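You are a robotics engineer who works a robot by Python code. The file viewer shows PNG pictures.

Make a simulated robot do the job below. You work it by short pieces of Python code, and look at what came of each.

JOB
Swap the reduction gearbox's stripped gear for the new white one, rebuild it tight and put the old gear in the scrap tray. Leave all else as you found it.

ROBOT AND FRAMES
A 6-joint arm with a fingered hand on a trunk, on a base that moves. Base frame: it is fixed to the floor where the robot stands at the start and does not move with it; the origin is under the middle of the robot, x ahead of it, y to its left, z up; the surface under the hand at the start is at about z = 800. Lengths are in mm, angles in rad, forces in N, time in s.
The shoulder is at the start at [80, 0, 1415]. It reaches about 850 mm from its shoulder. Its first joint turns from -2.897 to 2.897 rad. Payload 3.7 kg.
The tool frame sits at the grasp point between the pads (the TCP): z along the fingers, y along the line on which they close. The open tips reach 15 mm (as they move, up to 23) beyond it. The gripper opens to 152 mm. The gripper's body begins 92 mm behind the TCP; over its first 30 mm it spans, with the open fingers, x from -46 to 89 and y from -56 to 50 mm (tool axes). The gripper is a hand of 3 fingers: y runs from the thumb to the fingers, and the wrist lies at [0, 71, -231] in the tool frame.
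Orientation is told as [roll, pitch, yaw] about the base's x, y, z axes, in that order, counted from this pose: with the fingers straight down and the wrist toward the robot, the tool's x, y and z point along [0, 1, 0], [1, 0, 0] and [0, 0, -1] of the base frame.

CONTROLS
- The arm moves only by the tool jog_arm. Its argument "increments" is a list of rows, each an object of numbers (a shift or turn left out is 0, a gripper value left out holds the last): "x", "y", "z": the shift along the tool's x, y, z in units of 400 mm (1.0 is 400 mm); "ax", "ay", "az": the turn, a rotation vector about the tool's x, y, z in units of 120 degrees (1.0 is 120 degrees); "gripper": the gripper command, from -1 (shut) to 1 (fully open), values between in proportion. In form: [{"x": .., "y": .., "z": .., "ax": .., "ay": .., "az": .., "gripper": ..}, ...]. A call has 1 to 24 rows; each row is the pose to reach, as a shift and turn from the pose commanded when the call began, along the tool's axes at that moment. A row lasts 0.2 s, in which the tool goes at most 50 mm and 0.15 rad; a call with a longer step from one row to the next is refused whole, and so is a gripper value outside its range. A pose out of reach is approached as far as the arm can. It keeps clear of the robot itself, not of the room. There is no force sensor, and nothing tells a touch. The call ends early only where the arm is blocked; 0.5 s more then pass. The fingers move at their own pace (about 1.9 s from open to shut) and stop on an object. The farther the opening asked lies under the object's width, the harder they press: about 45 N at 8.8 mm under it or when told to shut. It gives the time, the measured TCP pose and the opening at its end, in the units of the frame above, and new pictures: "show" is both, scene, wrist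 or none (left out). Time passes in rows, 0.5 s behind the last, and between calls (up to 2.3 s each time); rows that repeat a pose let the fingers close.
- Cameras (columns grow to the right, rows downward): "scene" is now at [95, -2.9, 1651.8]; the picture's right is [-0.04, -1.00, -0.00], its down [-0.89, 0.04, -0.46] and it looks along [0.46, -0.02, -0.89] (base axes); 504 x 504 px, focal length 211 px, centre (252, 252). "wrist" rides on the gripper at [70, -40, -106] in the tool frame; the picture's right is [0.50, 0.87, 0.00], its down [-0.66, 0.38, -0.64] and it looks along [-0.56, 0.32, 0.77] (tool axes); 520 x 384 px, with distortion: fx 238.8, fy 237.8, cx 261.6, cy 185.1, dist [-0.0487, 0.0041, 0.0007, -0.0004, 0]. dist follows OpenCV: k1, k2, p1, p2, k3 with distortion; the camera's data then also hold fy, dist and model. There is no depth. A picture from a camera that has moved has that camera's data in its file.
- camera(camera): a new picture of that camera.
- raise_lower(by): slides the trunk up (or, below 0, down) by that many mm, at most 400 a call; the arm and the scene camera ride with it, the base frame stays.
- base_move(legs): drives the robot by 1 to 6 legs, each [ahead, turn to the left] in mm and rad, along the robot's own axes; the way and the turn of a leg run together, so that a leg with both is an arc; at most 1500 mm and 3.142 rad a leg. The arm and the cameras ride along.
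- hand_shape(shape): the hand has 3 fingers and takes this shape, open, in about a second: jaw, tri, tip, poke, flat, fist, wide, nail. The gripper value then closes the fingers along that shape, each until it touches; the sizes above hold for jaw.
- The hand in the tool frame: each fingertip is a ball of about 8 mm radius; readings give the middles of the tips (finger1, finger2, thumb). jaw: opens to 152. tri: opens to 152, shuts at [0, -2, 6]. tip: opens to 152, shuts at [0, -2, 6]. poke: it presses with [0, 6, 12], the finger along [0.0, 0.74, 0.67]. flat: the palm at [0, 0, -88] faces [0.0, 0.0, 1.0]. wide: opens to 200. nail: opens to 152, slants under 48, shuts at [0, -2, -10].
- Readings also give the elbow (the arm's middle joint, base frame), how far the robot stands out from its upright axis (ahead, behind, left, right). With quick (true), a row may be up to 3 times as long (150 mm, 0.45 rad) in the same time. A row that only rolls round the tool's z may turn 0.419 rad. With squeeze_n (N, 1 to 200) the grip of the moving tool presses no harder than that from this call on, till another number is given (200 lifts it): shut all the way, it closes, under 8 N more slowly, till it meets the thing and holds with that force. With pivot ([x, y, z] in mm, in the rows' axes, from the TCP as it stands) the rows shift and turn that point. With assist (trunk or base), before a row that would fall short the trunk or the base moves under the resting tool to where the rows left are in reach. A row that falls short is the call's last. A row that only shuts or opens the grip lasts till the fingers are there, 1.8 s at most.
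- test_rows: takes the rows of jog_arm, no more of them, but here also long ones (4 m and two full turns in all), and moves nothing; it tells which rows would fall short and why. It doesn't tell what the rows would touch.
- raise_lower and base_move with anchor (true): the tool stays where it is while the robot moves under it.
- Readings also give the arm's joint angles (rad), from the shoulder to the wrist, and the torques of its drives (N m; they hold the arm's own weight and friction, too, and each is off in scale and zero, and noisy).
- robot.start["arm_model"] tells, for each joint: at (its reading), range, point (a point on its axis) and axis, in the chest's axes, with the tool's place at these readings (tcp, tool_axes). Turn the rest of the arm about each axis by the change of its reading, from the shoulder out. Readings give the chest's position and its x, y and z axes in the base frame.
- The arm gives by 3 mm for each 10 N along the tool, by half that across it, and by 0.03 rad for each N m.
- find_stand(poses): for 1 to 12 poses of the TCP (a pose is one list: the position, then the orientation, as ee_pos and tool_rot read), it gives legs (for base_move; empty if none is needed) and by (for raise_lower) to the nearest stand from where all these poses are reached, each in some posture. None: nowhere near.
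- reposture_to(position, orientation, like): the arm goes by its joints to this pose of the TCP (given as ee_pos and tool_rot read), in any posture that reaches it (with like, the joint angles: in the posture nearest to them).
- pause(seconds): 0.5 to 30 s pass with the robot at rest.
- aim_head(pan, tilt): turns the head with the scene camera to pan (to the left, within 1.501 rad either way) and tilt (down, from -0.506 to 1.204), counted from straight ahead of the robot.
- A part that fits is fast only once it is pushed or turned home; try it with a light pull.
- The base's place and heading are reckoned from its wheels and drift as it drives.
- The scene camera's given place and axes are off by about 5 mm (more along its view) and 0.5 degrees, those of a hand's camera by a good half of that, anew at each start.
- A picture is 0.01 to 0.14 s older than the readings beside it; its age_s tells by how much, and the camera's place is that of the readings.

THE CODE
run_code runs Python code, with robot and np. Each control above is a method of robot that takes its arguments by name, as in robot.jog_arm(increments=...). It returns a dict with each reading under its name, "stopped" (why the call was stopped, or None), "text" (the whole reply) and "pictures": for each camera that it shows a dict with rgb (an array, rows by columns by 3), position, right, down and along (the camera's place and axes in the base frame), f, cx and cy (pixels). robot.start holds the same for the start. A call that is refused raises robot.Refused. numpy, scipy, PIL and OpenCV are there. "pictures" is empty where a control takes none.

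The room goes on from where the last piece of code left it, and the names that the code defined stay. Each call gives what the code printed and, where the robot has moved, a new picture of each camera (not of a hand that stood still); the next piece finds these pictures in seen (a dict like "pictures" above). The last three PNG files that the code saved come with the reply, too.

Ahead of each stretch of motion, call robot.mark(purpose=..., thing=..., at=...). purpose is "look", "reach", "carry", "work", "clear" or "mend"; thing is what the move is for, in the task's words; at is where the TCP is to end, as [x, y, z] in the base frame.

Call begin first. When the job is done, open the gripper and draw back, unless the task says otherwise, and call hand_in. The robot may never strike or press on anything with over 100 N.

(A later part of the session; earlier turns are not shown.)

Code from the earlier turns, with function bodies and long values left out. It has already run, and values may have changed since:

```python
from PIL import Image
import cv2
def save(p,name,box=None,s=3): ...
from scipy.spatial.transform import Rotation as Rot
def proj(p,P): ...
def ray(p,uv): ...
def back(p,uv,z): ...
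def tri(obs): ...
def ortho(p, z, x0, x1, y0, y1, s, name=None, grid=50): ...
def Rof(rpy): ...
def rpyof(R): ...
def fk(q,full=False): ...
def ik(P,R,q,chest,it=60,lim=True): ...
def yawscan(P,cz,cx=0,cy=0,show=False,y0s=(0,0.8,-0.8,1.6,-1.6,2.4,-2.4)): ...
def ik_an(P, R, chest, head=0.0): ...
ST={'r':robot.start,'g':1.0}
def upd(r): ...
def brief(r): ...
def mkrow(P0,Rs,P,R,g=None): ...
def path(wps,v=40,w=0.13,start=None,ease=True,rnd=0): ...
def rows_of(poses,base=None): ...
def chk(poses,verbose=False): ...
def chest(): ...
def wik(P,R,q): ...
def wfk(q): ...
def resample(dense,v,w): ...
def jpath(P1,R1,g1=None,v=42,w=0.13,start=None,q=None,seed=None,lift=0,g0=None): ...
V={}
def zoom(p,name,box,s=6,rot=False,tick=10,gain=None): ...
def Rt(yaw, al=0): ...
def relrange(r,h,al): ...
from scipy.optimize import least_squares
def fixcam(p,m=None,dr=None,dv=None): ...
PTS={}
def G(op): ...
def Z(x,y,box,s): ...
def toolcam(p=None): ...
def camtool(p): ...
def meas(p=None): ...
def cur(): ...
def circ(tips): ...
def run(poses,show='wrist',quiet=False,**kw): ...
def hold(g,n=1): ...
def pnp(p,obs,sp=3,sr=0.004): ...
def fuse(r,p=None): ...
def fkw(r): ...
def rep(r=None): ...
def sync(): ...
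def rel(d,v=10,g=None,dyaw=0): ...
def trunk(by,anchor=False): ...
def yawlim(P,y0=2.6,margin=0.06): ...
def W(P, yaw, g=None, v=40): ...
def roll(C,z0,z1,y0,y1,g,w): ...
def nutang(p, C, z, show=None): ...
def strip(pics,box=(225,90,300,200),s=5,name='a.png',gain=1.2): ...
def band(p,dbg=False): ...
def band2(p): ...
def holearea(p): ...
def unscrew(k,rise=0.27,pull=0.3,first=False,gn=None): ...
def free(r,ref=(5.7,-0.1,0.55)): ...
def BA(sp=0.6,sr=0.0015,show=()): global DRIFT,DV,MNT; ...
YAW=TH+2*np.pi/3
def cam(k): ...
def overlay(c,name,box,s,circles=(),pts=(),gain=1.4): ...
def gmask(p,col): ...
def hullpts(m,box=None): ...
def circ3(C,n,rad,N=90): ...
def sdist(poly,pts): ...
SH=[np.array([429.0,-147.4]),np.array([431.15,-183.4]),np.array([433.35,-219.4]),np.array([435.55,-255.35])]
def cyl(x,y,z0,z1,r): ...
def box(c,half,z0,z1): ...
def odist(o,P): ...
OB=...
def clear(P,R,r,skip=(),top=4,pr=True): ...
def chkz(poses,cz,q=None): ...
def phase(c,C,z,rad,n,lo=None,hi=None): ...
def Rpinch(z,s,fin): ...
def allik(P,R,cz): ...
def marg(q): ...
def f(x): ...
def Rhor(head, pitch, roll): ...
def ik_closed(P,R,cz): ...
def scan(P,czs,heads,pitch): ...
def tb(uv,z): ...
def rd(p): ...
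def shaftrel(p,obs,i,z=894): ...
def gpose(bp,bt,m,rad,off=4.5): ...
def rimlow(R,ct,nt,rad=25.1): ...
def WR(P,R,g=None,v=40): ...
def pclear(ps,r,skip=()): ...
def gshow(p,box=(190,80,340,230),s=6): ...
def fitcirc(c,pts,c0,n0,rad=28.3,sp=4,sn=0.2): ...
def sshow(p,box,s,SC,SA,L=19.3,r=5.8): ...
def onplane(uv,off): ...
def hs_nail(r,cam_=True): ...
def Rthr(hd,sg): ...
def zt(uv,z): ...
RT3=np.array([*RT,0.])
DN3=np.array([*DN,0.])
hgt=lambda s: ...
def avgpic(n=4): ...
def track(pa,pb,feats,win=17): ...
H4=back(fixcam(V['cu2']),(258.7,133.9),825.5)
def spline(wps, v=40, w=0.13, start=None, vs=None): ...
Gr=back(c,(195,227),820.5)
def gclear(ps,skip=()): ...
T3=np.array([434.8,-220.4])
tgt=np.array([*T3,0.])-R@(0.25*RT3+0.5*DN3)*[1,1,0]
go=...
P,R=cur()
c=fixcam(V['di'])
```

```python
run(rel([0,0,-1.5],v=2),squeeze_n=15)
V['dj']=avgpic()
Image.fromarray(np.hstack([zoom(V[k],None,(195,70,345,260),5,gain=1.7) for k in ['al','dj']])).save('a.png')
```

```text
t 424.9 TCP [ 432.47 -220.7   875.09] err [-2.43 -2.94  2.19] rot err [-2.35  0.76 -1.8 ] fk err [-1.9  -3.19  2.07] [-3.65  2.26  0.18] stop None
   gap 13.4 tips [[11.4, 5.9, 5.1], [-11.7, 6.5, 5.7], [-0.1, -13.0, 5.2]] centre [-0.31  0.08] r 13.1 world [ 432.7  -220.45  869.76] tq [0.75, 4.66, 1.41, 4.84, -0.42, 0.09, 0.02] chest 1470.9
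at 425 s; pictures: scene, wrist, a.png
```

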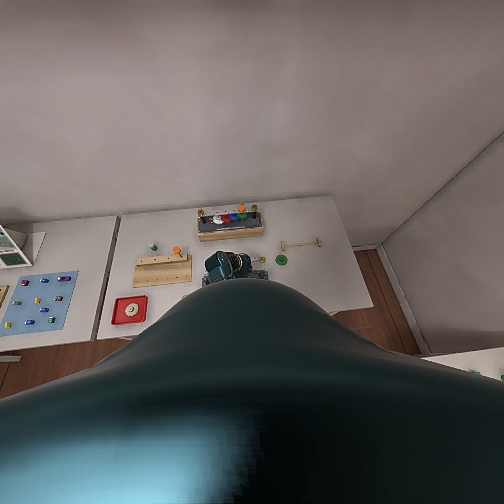

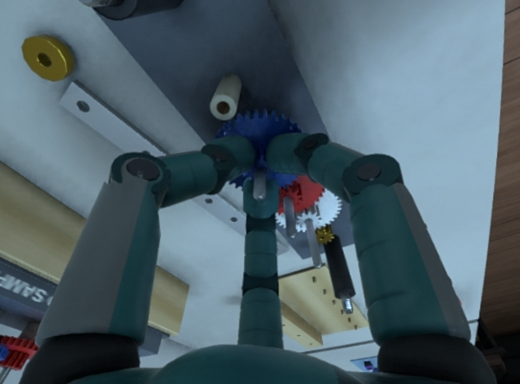

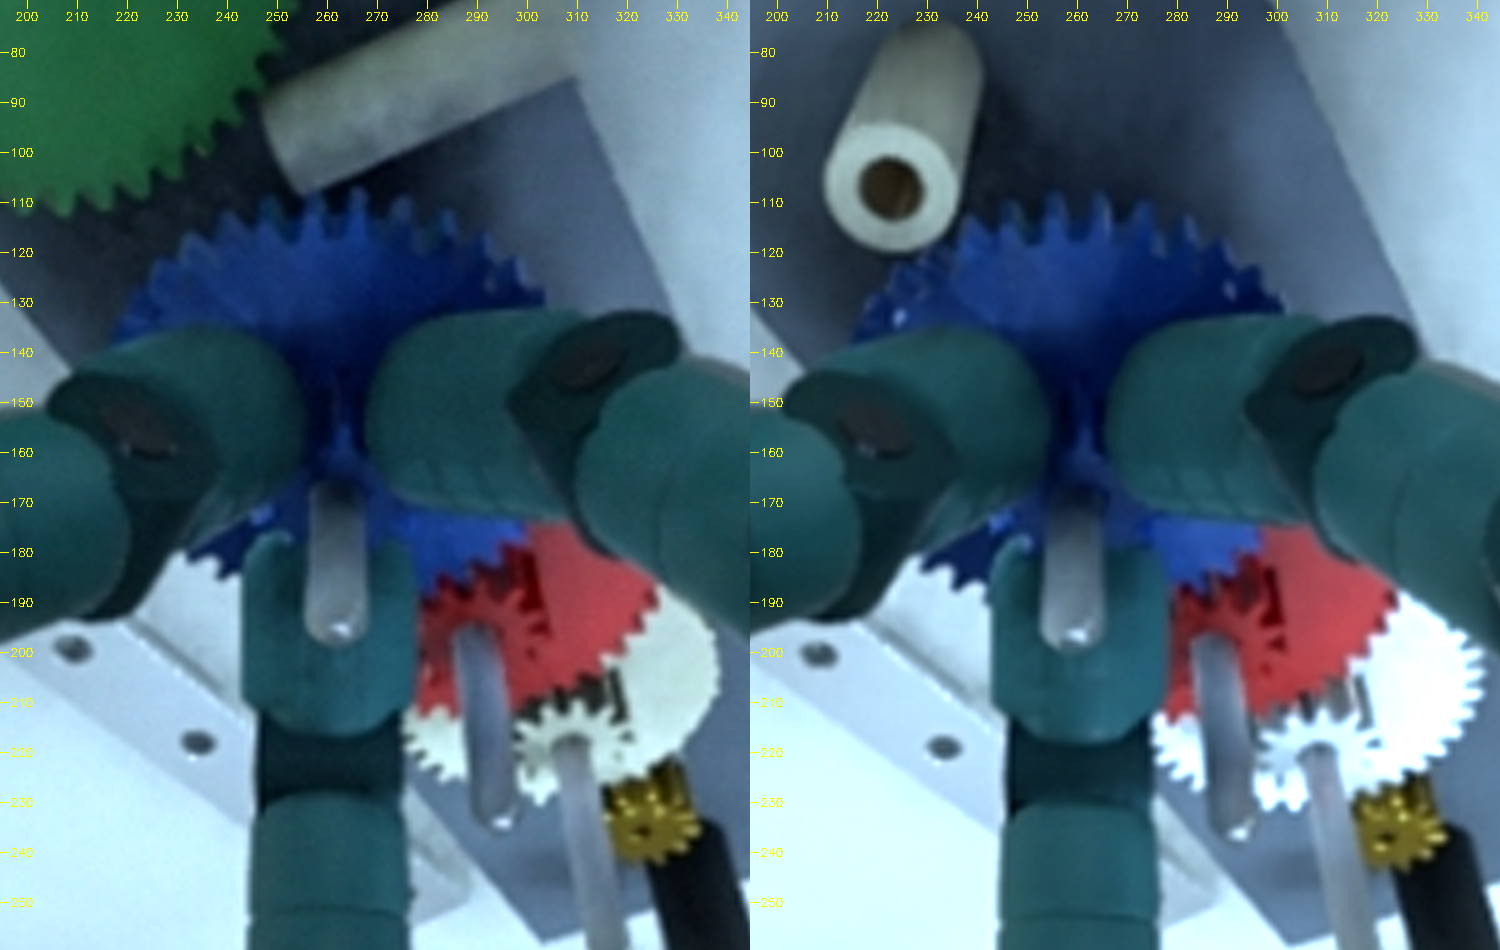

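```python
OB['blue']=('c',*SH[2],853,860,28.3);OB['bluep']=('c',*SH[2],860,873.5,10.5)
robot.mark(purpose='clear',thing='blue gear',at=[434,-220,925])
P,R=cur();BIAS=np.array([-2.2,-2.2,1.2])
run([(P+[0,0,1.2],R,G(26))]*2+[(P+[0,0.3,7],R,G(26)),(P+[0,0.5,20],R,G(26))],squeeze_n=15)
V['dk']=ST['pic']
robot.mark(purpose='reach',thing='green gear',at=[float(Gr[0]),float(Gr[1]),822.5])
go=spline([(P+[2,-2,45],R,G(27),22),W([465,-265,930],YAW,G(28),40),W([515,-365,905],YAW,G(30),45),W([530,-408,868],YAW,G(30),30),W([Gr[0],Gr[1],848],YAW,G(30),16)])
print(len(go),chk(go),pclear(go,23,('bluep',)))
if not chk(go)[0] and pclear(go,23,('bluep',))[1][0]>3:
    run(go,squeeze_n=15)
    V['dl']=ST['pic'];c=fixcam(V['dl'])
    overlay(c,'a.png',(200,80,320,190),8,circles=[(Gr[0],Gr[1],807,28.3),(Gr[0],Gr[1],820.5,3.3)],gain=1.6)
c=fixcam(V['dk']);overlay(c,'b.png',(190,60,340,250),5,pts=[[*SH[i],894] for i in range(3)],circles=[(*SH[3],863.3,6.5)],gain=1.6)
```

```text
t 426.1 TCP [ 432.15 -219.61  893.91] err [-2.75 -2.35  1.01] rot err [-4.11  2.04 -1.23] fk err [-2.84 -2.55  1.97] [-3.86  1.44 -1.3 ] stop None
   gap 26.3 tips [[18.3, 10.3, 5.8], [-17.9, 10.8, 5.9], [-0.1, -20.9, 5.8]] centre [0.05 0.03] r 20.9 world [ 432.09 -219.6   888.08] tq [0.25, 5.98, 1.15, 5.09, -0.44, 0.11, 0.05] chest 1470.9
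9 ([], np.float64(0.16), array([ 0.26,  0.35,  0.  ,  1.03, -0.57, -0.9 , -2.17])) (8, (11.5, 'green', 'f10.0.0'))
t 428.3 TCP [ 531.36 -414.53  847.96] err [-2.64 -2.84  1.16] rot err [-1.62  3.66  0.33] fk err [-3.27 -3.1   1.31] [-2.25  4.57  0.33] stop None
   gap 29.0 tips [[20.1, 12.5, 6.1], [-20.6, 11.5, 6.0], [0.5, -22.5, 7.2]] centre [0.03 0.75] r 23.3 world [ 530.92 -413.88  841.53] tq [0.23, 10.2, 1.39, 5.21, -0.35, 0.46, 0.1] chest 1470.9
at 428 s; pictures: scene, wrist, a.png, b.png
```

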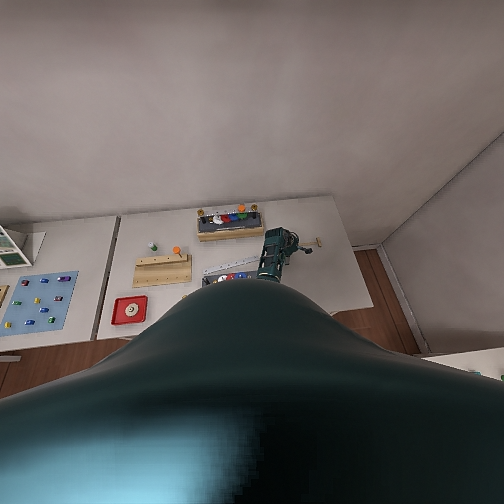

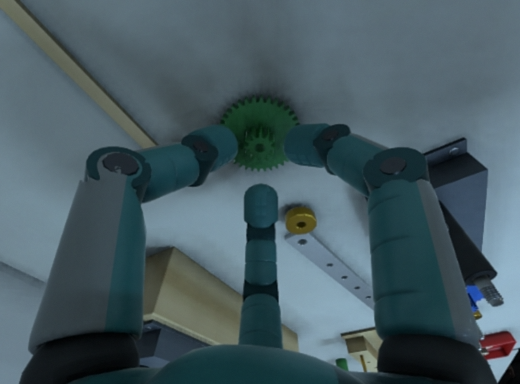

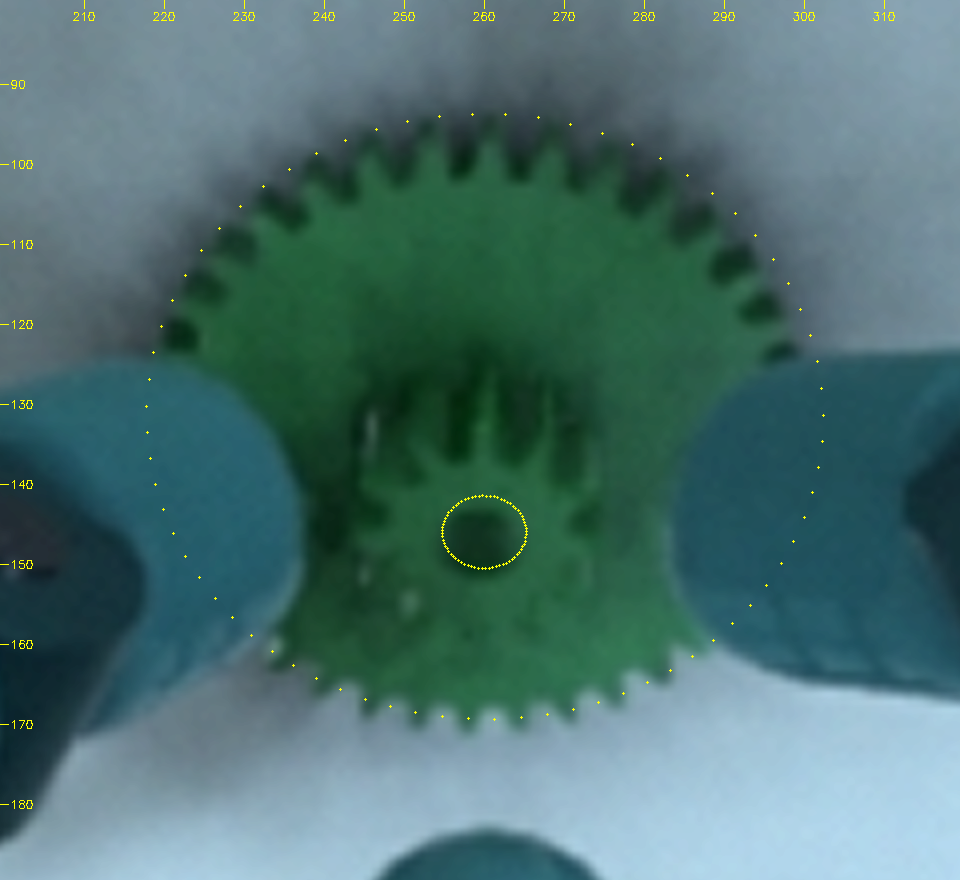

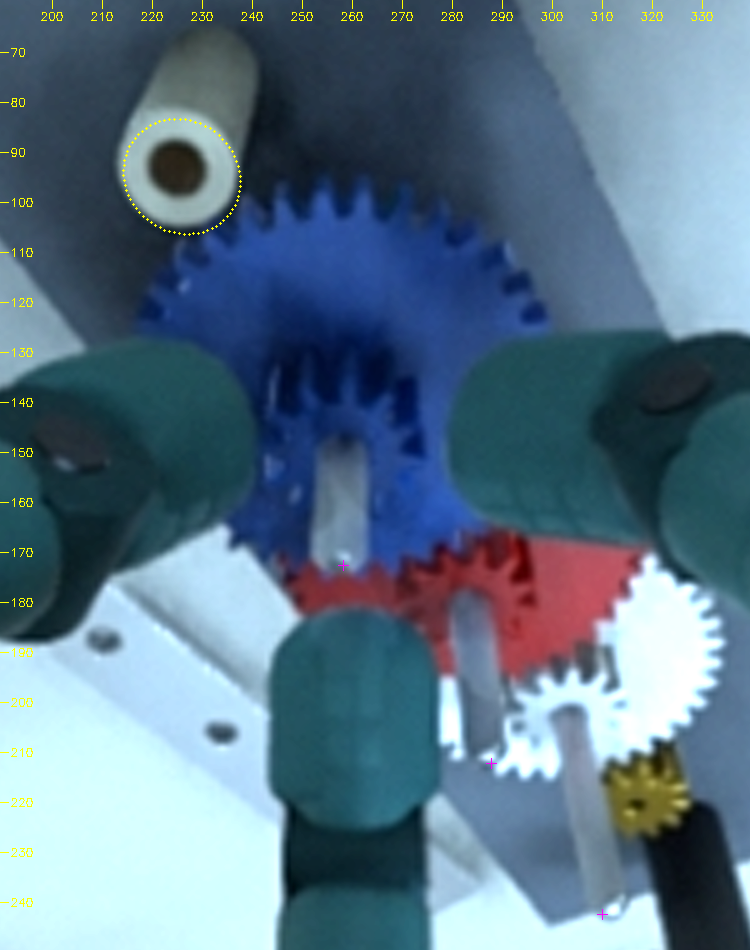

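```python
c=fixcam(V['dl']);Pn,Rn=camtool(V['dl']);B0=back(c,(259.3,147.0),820.5);P,R=cur();d=B0-Pn;d[2]=0;print(d)
run(path([(P+d+[0,0,-16],R,G(30),10),(P+d+[0,0,-25.3],R,G(30),5)]),squeeze_n=15)
V['dm']=avgpic()
run(hold(-1,3),squeeze_n=15)
V['dn']=avgpic()
Image.fromarray(np.hstack([zoom(V[k],None,(210,90,310,200),7,gain=2.0) for k in ['dm','dn']])).save('a.png')
```

```text
[1.15 1.02 0.  ]
t 429.6 TCP [ 532.43 -413.04  821.56] err [-2.72 -2.38  0.06] rot err [-3.04  2.14 -1.29] fk err [-2.34 -3.15  1.34] [-5.07  2.59  0.27] stop None
   gap 29.0 tips [[20.1, 12.5, 6.1], [-20.6, 11.5, 6.0], [0.5, -22.5, 7.2]] centre [0.03 0.75] r 23.3 world [ 532.   -412.41  815.13] tq [0.78, 11.26, 1.28, 4.61, -0.41, 0.34, 0.08] chest 1470.9
t 431.1 TCP [ 532.19 -413.16  821.61] err [-2.95 -2.49  0.11] rot err [-3.14  1.99 -1.3 ] fk err [-3.59 -2.82  0.44] [-4.55  4.52  0.28] stop None
   gap 10.9 tips [[12.0, 7.4, 6.2], [-13.3, 7.2, 6.6], [0.3, -11.2, 4.3]] centre [-0.61  2.35] r 13.6 world [ 531.41 -410.84  815.91] tq [0.27, 11.22, 1.01, 4.98, -0.33, 0.28, 0.09] chest 1470.9
at 431 s; pictures: scene, wrist, a.png
```

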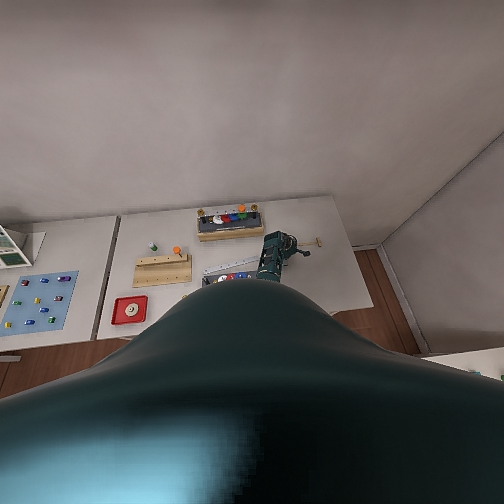

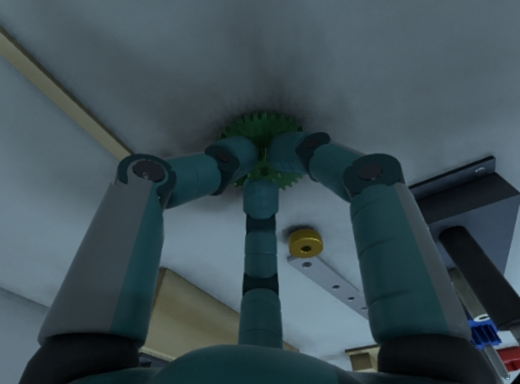

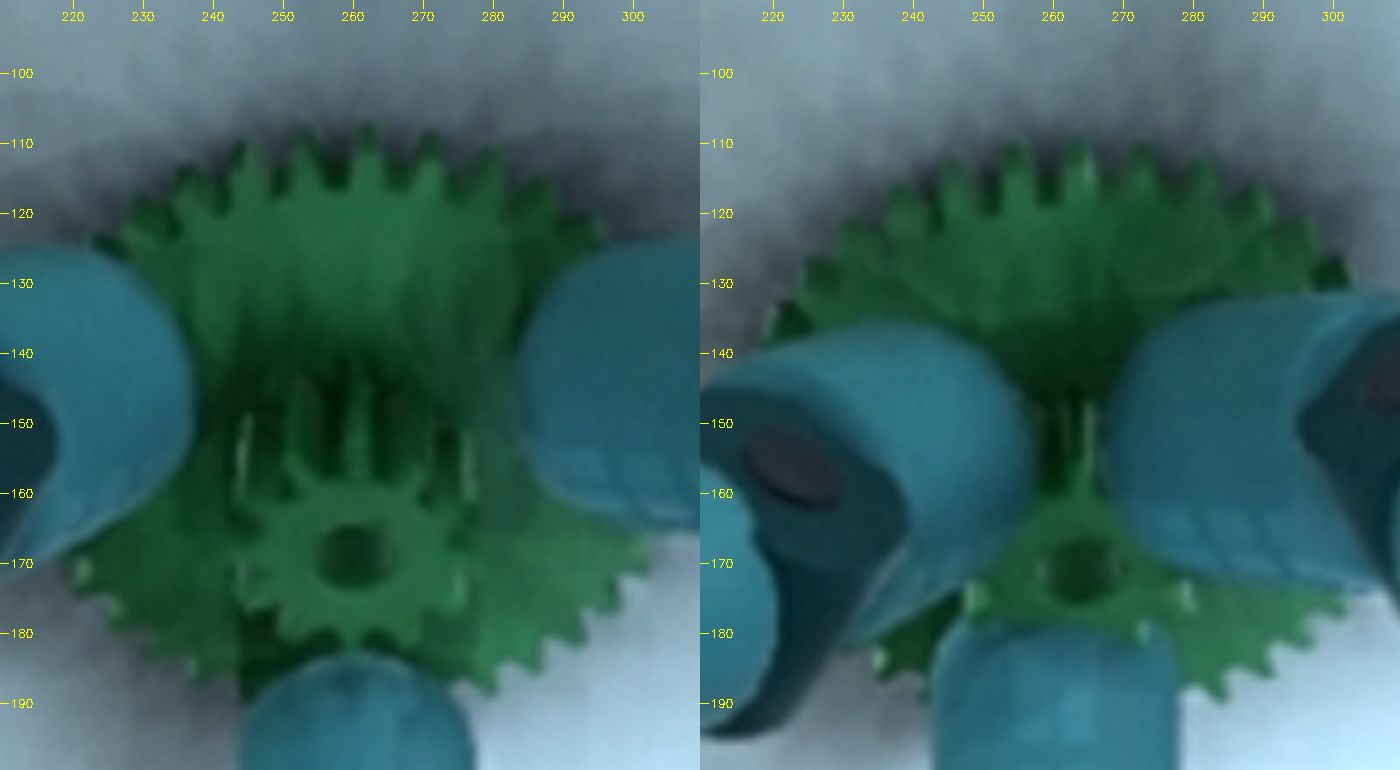

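```python
a=V['cq']
Image.fromarray(np.hstack([zoom(V[k],None,(40,0,380,290),2.6,gain=1.5,tick=20) for k in ['cq','dh']])).save('a.png')
fe=[((79,48),812.5),((104,92),805.7),((160,135.5),805.7),((212,180),805.7),((236,198.5),805.7),((83,79),805.7),((319,210),842),((338,270),899),((301,235),825.5),((357,220),825.5),((150,3),825.5),((311,270),809),((324,285),809)]
for k in ('dh','dg','dk'):
    Pn,Rn,cb,res=track(a,V[k],fe,win=15);H=back(fixcam(a),(235.4,71.4),825.5)
    print(k,Pn,camtool(V[k])[0],res.tolist(),'hole',H)
    uv={'dh':(233.6,83.8),'dg':(235,80.2),'dk':(225,93.2)}[k]
    print('   sleeve top',[back(cb,uv,z)[:2]-H[:2] for z in (862.3,863.3)])
    if k=='dh':overlay(cb,'b.png',(210,50,260,105),14,circles=[(H[0],H[1],863.3,6.5),(H[0],H[1],825.5,6.5)],gain=2)
```

```text
dh [ 435.15 -219.75  910.27] [ 435.4  -220.53  910.85] [[-0.1, -0.3], [-0.0, -0.4], [-0.2, -0.8], [-0.1, 21.5], [2.0, -0.2], [-0.6, 0.7], [0.0, -0.1], [0.0, -0.1], [0.0, -0.1], [-80.5, 33.0], [4.9, 6.2], [0.5, 0.2], [0.2, -0.2]] hole [ 436.13 -254.93  825.5 ]
   sleeve top [array([-0.3 , -0.18]), array([-0.54, -0.4 ])]
dg [ 435.23 -220.25  919.48] [ 434.6  -221.75  920.35] [[-0.2, -0.3], [-0.2, -0.4], [-0.2, -0.7], [1.2, 17.2], [3.1, -0.7], [-0.5, 0.7], [0.0, 0.1], [-0.2, -0.7], [-0.0, -0.1], [-98.4, 41.1], [3.6, 6.3], [0.5, 0.1], [0.3, -0.0]] hole [ 436.13 -254.93  825.5 ]
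   sleeve top [array([-0.02, -0.23]), array([-0.25, -0.44])]
dk [ 432.19 -218.4   894.01] [ 432.15 -219.61  893.91] [[0.2, 0.1], [-0.0, 0.1], [0.2, 0.0], [-1.5, -0.7], [-0.3, -0.1], [-2.5, 3.3], [-0.2, -0.3], [0.2, 1.0], [0.2, -0.2], [-72.3, 24.7], [5.6, -0.6], [0.2, -0.2], [0.1, -0.1]] hole [ 436.13 -254.93  825.5 ]
   sleeve top [array([-0.33, -0.17]), array([-0.62, -0.4 ])]
at 431 s; pictures: a.png, b.png
```

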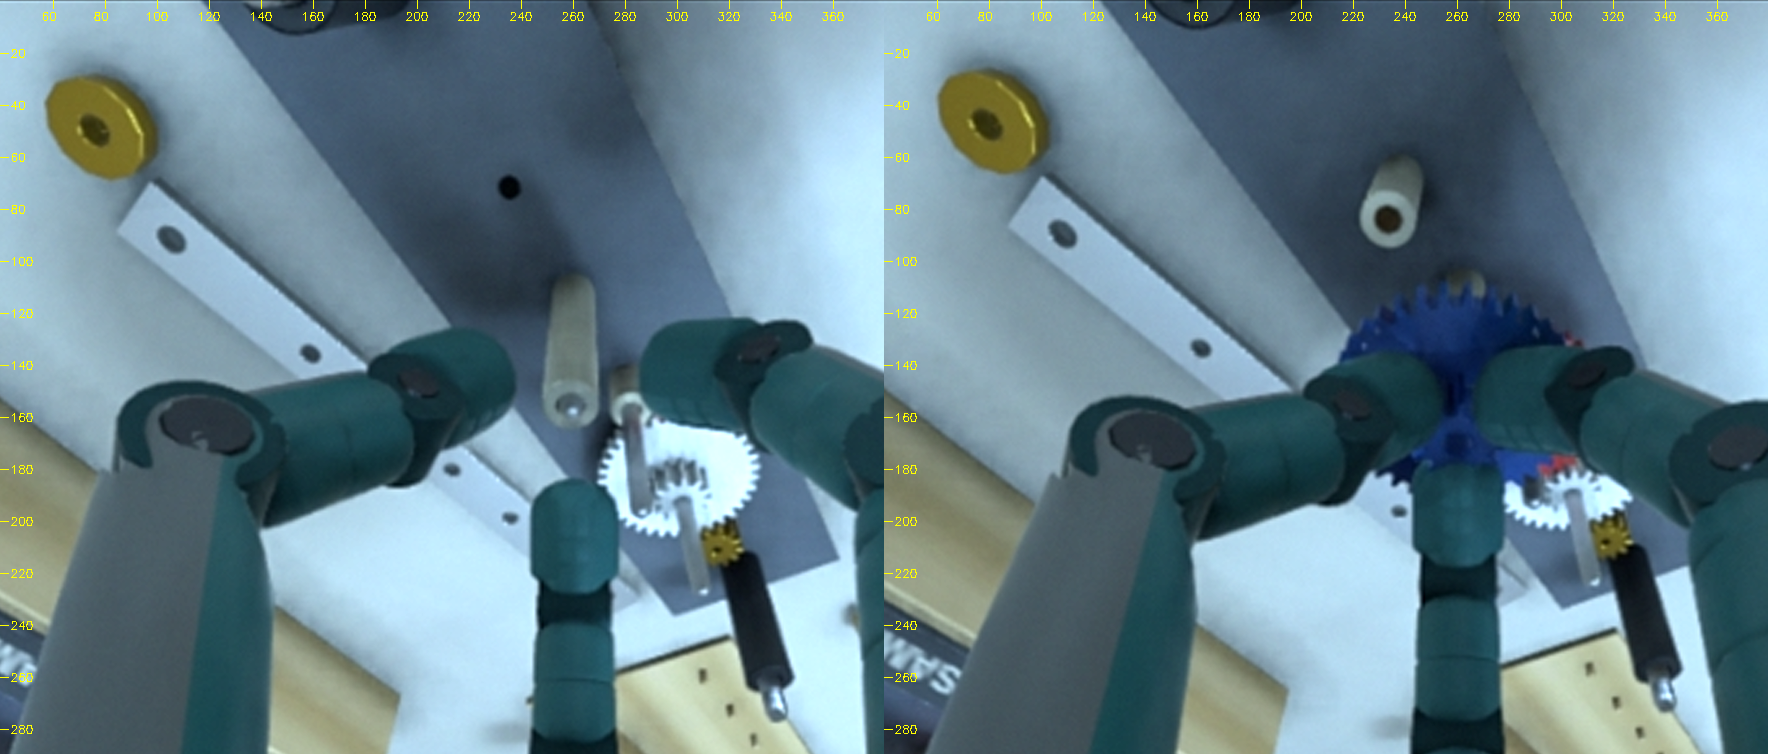

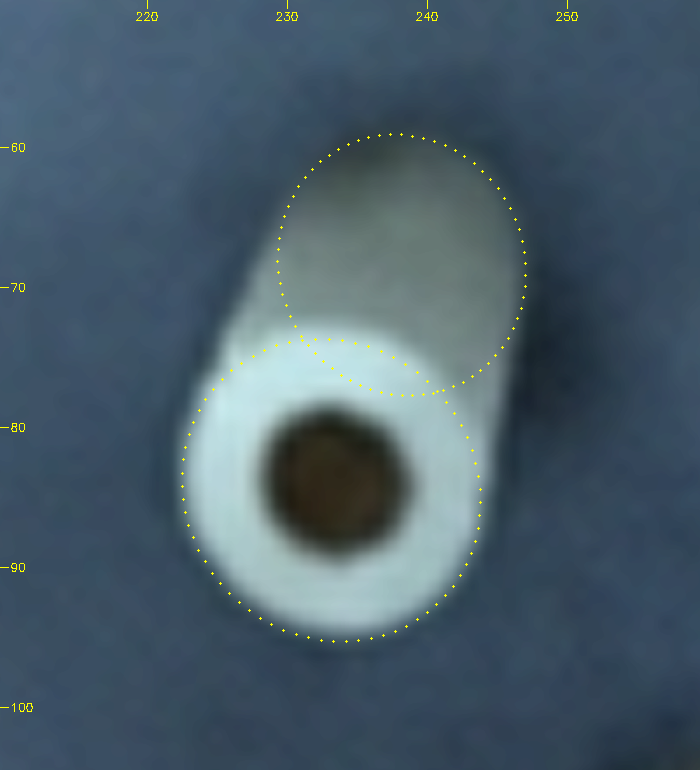

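```python
OB.pop('green')
robot.mark(purpose='carry',thing='green gear back on its sleeve',at=[float(SH[3][0]),float(SH[3][1]),885])
P,R=cur();BIAS=np.array([-2.0,-2.2,0.8])
tgt=np.array([*SH[3],0.])-R@(2.0*RT3+1.5*DN3)*[1,1,0]
go=spline([(P+[0,0,20],R,-1,16),W([520,-385,885],YAW,-1,40),W([478,-305,930],YAW,-1,40),W([tgt[0]+6,tgt[1]-6,929],YAW,-1,25),W([tgt[0],tgt[1],914],YAW,-1,12),W([tgt[0],tgt[1],897],YAW,-1,7)],vs=[9,20,40,40,25,12,7])
print(len(go),chk(go),gclear(go))
if not chk(go)[0]:
    run(go,squeeze_n=15)
    V['do']=avgpic();c=fixcam(V['do'])
    overlay(c,'a.png',(190,70,350,270),6,pts=[[*SH[i],894] for i in range(3)],circles=[(*SH[3],863,6.5),(*SH[3],825.5,6.5)],gain=1.8)
    Pn,Rn=camtool(V['do']);q=Rn.T@(np.array([*SH[3],863])-Pn);print('sleeve',q,rd(q))
```

```text
11 ([], np.float64(0.18), array([-0.19, -0.01,  0.  ,  1.71, -0.64, -1.41, -1.96])) [(11, 'table'), (26, 'rest'), (50, 'nutR'), (56, 'base'), (33, 'postR'), (14, 'studR'), (9, 'studR'), (18, 'sh3'), (7, 'sh3'), (7, 'sh3'), (1, 'bluep')]
t 433.8 TCP [ 436.92 -258.22  897.46] err [-1.76 -2.83  1.26] rot err [-2.81  2.67 -1.25] fk err [-2.35 -2.79  0.83] [-4.43  3.03 -0.73] stop None
   gap 11.0 tips [[12.0, 7.4, 6.2], [-13.3, 7.2, 6.6], [0.0, -10.9, 5.9]] centre [-0.61  2.59] r 13.5 world [ 436.01 -255.7   891.23] tq [0.48, 5.08, 1.32, 5.78, -0.44, 0.28, 0.05] chest 1470.9
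sleeve [-0.36  3.07 34.46] [2.48 1.84]
at 434 s; pictures: scene, wrist, a.png
```

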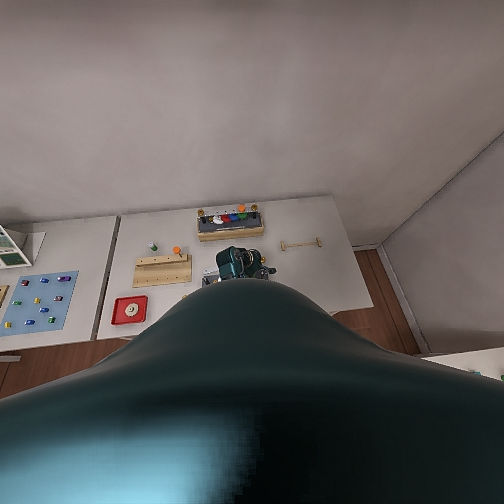

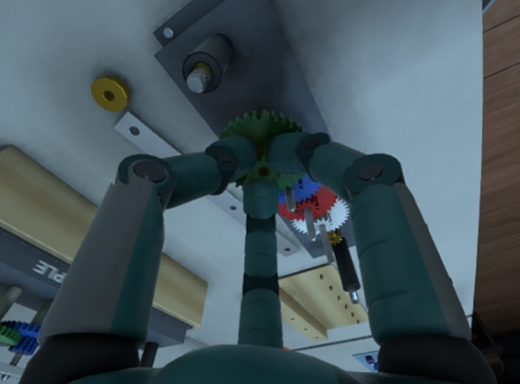

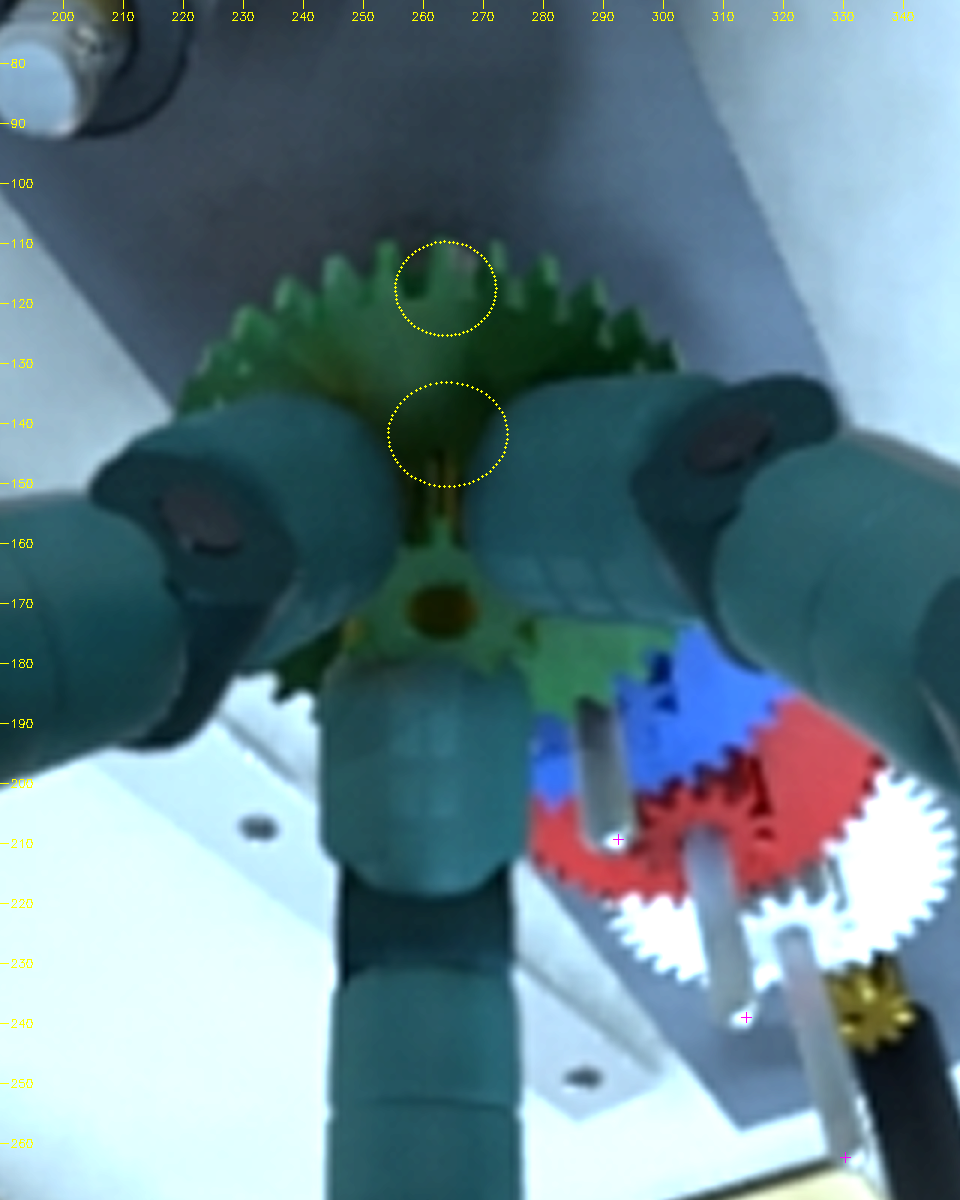

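```python
def track2(pa,pb,feats,win=15):
    # warp pa to pb per feature (local horizontal plane), then match
    ca=fixcam(pa);cb=fixcam(pb)
    def g(p):
        a=cv2.cvtColor(np.ascontiguousarray(p['rgb']),cv2.COLOR_RGB2GRAY).astype(np.float32);return np.log(a+8)
    A,B=g(pa),g(pb);X=[];U=[];sc=[];S=4
    for uv,z in feats:
        x=back(ca,uv,z);u1=proj(cb,x)[0];h=win//2
        gx,gy=np.meshgrid(np.arange(-h*S,h*S+1)/S,np.arange(-h*S,h*S+1)/S)
        J=np.array([proj(ca,back(cb,u1+e,z))[0]-proj(ca,back(cb,u1-e,z))[0] for e in(np.array([2.,0]),np.array([0,2.]))]).T/4
        T=cv2.remap(A,(uv[0]+J[0,0]*gx+J[0,1]*gy).astype(np.float32),(uv[1]+J[1,0]*gx+J[1,1]*gy).astype(np.float32),cv2.INTER_CUBIC)
        m=5;gx,gy=np.meshgrid(np.arange(-(h+m)*S,(h+m)*S+1)/S,np.arange(-(h+m)*S,(h+m)*S+1)/S)
        I=cv2.remap(B,(u1[0]+gx).astype(np.float32),(u1[1]+gy).astype(np.float32),cv2.INTER_CUBIC)
        r=cv2.matchTemplate(I,T,cv2.TM_CCOEFF_NORMED);_,mx,_,loc=cv2.minMaxLoc(r)
        sc.append(round(mx,2))
        if mx>0.8:X.append(x);U.append(u1+(np.array(loc)-m*S)/S)
    X=np.array(X);U=np.array(U)
    f=lambda d:np.r_[((proj(fixcam(pb,dv=d),X)-U)/0.3).ravel(),d/([1.5]*3+[0.003]*3)]
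    s=least_squares(f,np.zeros(6),x_scale=[1,1,1,.003,.003,.003],loss='soft_l1');d=s.x
    P,R=camtool(pb);Rd=Rot.from_rotvec(d[3:]).as_matrix();Pn=pb['position']+d[:3]+Rd@(P-pb['position'])
    return Pn,Rd@R,fixcam(pb,dv=d),(sc,np.round(s.fun[:-6].reshape(-1,2)*0.3,1).tolist())
FE=[((149.5,37.5),804.5),((133,65),825.5),((85.5,107),812.5),((116.5,145.5),805.7),((203,208),805.7),((227,226),805.7),((286.5,268),805.7),((166,106),899),((338,263),842),((361,331),899),((323,295),809),((315,277),825.5),((95,141),805.7),((133,10),804.5)]
Pn,Rn,cb,res=track2(V['cu2'],V['do'],FE);print(Pn,camtool(V['do'])[0],res)
q=Rn.T@(np.array([H4[0],H4[1],863])-Pn);print('hole axis',q,rd(q))
Image.fromarray(np.hstack([zoom(V[k],None,(215,95,310,200),8,gain=2.0) for k in ['dm','do']])).save('a.png')
```

```text
[ 436.45 -257.52  896.39] [ 436.92 -258.22  897.46] ([0.97, 1.0, 0.99, 0.99, 0.38, 0.99, 0.98, 0.7, 0.97, 0.68, 0.97, 0.82, 0.97, 0.94], [[-0.5, -0.2], [0.1, -0.1], [-0.3, -0.1], [-0.1, 0.1], [0.1, 0.1], [0.1, 0.0], [0.2, 0.6], [0.1, -0.2], [-1.3, -1.9], [0.1, -0.2], [1.1, 1.0]])
hole axis [-0.51  2.14 33.39] [1.59 1.51]
at 434 s; pictures: a.png
```

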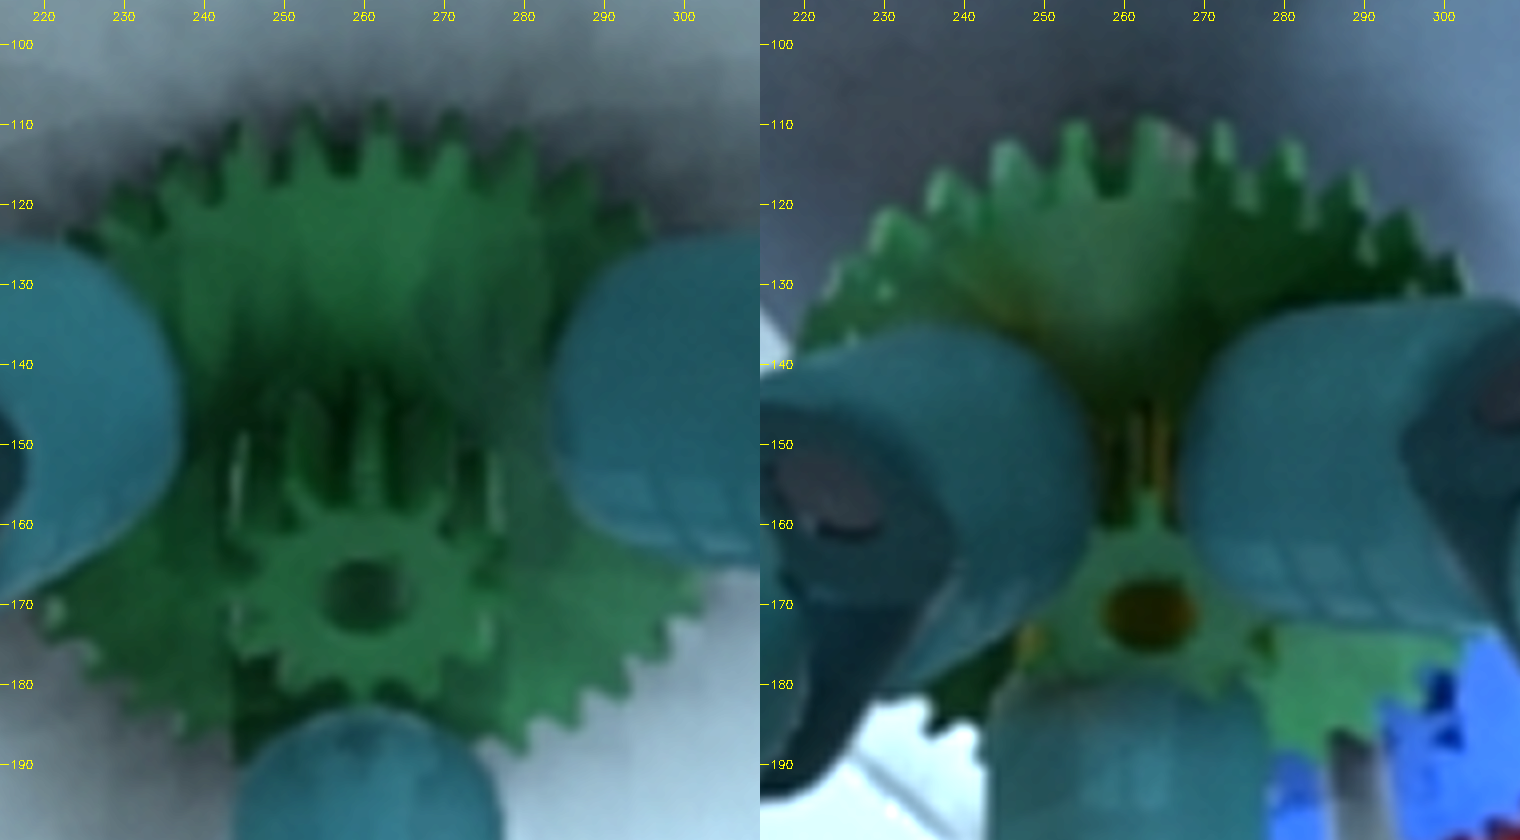

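```python
P,R=cur();d=R@(0.25*DN3);d[2]=0
run(path([(P+d+[0,0,-8],R,-1,4),(P+d+[0,0,-11.8],R,-1,1.3)]),squeeze_n=15)
V['dp']=avgpic()
Pn,Rn,cb,res=track2(V['cu2'],V['dp'],FE);print(Pn,camtool(V['dp'])[0],res)
q=Rn.T@(np.array([H4[0],H4[1],863])-Pn);print('hole axis',q,rd(q))
Image.fromarray(np.hstack([zoom(V[k],None,(215,95,320,215),7,gain=2.0) for k in ['do','dp']])).save('a.png')
```

```text
t 435.5 TCP [ 436.47 -256.68  885.3 ] err [-2.32 -1.52  0.9 ] rot err [-2.71  3.11 -1.88] fk err [-2.69 -2.45  1.3 ] [-4.3   2.3  -0.49] stop None
   gap 11.1 tips [[12.0, 7.4, 6.2], [-13.3, 7.2, 6.6], [0.0, -10.9, 5.9]] centre [-0.61  2.59] r 13.5 world [ 435.56 -254.16  879.07] tq [0.0, 5.5, 0.98, 5.46, -0.49, 0.22, 0.06] chest 1470.9
[ 436.47 -256.92  884.78] [ 436.47 -256.68  885.3 ] ([0.98, 1.0, 0.99, 1.0, 0.29, 0.99, 0.99, 0.72, 0.97, 0.76, 0.98, 0.88, 0.99, 0.96], [[-0.0, -0.2], [-0.1, -0.2], [-0.2, 0.0], [0.0, 0.0], [0.0, 0.1], [0.1, -0.1], [0.2, 0.3], [0.1, -0.0], [-0.6, -1.0], [0.0, 0.0], [0.2, 0.6]])
hole axis [-0.18  1.65 21.78] [1.34 0.98]
at 435 s; pictures: scene, wrist, a.png
```

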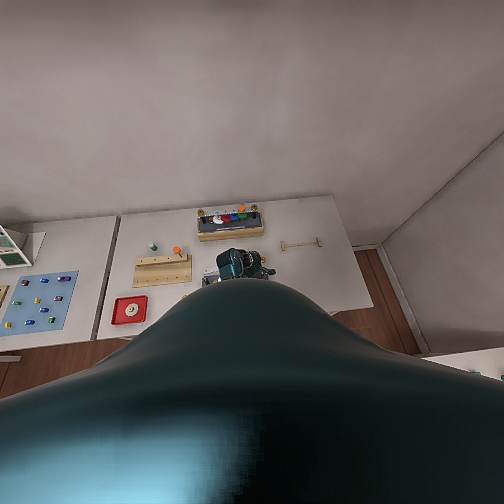

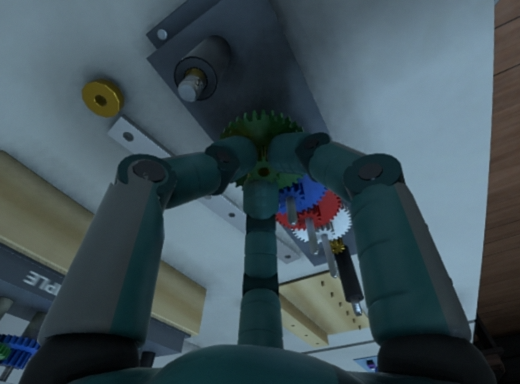

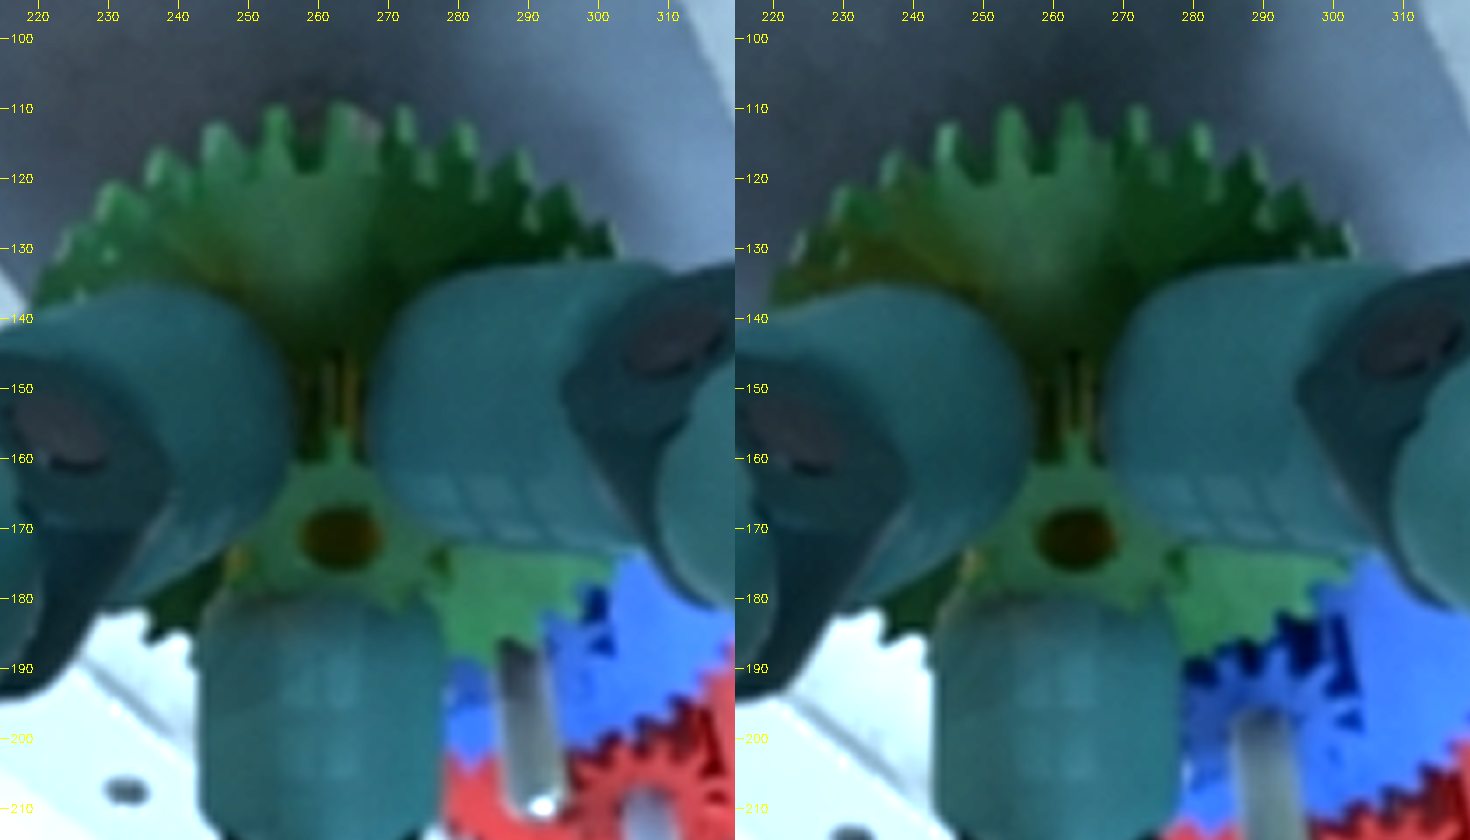

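```python
run(rel([0,0,-1.1],v=2),squeeze_n=15)
V['dq']=avgpic()
Pn,Rn,cb,res=track2(V['dp'],V['dq'],[((162,35),804.5),((148,58),825.5),((102,98),812.5),((127,136),805.7),((231,214),805.7),((287,256),805.7),((186,92),899),((338,246),842),((358,308),899),((292,224),894)]);print(Pn-camtool(V['dp'])[0],res)
```

```text
t 436.2 TCP [ 436.88 -257.24  884.46] err [-1.9  -2.08  1.16] rot err [-3.02  2.15 -1.39] fk err [-2.62 -2.34  1.34] [-3.92  1.98  0.37] stop None
   gap 11.0 tips [[12.0, 7.4, 6.2], [-13.3, 7.2, 6.6], [0.0, -10.9, 5.9]] centre [-0.61  2.59] r 13.5 world [ 435.98 -254.73  878.23] tq [0.55, 5.64, 1.09, 5.09, -0.46, 0.2, 0.06] chest 1470.9
[-0.04  0.12 -0.87] ([0.99, 1.0, 1.0, 0.99, 0.99, 0.99, 0.98, 0.99, 0.97, 0.97], [[-0.1, -0.0], [0.1, -0.0], [0.0, -0.1], [-0.0, 0.0], [0.1, 0.1], [0.0, -0.1], [0.0, -0.0], [-0.0, -0.2], [-0.0, 0.1], [-0.1, 0.1]])
at 436 s; pictures: scene, wrist
```

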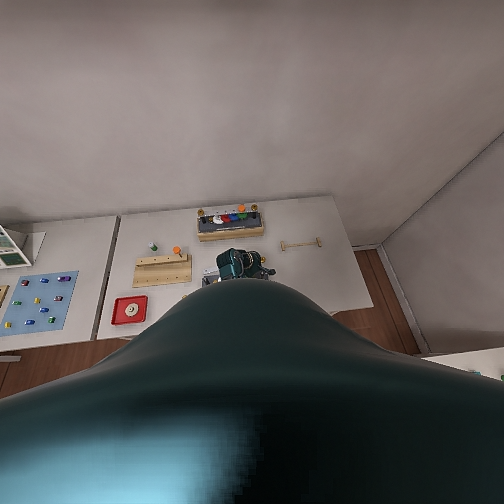

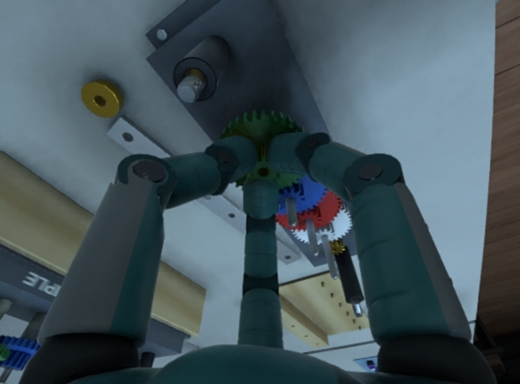

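```python
robot.mark(purpose='clear',thing='green gear',at=[436,-256,925])
P,R=cur()
run([(P,R,-1)],squeeze_n=3,quiet=True,show='none')
run([(P+[0,0,0.5],R,G(25)),(P+[0,0,0.9],R,G(25)),(P+[0,0,1.5],R,G(25)),(P+[0,0,2.2],R,G(25))],squeeze_n=3)
V['dr']=avgpic()
Pn,Rn,cb,res=track2(V['cu2'],V['dr'],FE);print(Pn,res)
overlay(cb,'a.png',(210,95,320,215),8,circles=[(H4[0],H4[1],882.7,3.3),(H4[0],H4[1],869.2,28.3)],gain=2)
```

```text
t 438.7 TCP [ 436.81 -256.86  886.43] err [-1.97 -1.7   0.93] rot err [-2.88  1.85 -0.66] fk err [-2.46 -2.58  1.58] [-5.1   1.9   0.78] stop None
   gap 25.2 tips [[17.8, 10.3, 6.0], [-18.0, 10.1, 6.3], [0.0, -20.5, 6.6]] centre [-0.04  0.07] r 20.6 world [ 436.82 -256.75  880.14] tq [0.23, 5.05, 1.0, 5.4, -0.41, 0.08, 0.05] chest 1470.9
[ 436.59 -257.01  886.03] ([0.98, 0.99, 0.99, 0.99, 0.98, 0.99, 0.99, 0.68, 0.97, 0.76, 0.97, 0.87, 0.98, 0.96], [[0.1, -0.3], [0.1, 0.0], [-0.1, -0.0], [-0.0, -0.0], [0.1, -0.1], [0.1, 0.1], [-0.1, 0.1], [0.2, 0.3], [0.0, 0.0], [-0.8, -1.2], [0.2, -0.0], [-0.6, 0.3]])
at 439 s; pictures: scene, wrist, a.png
```

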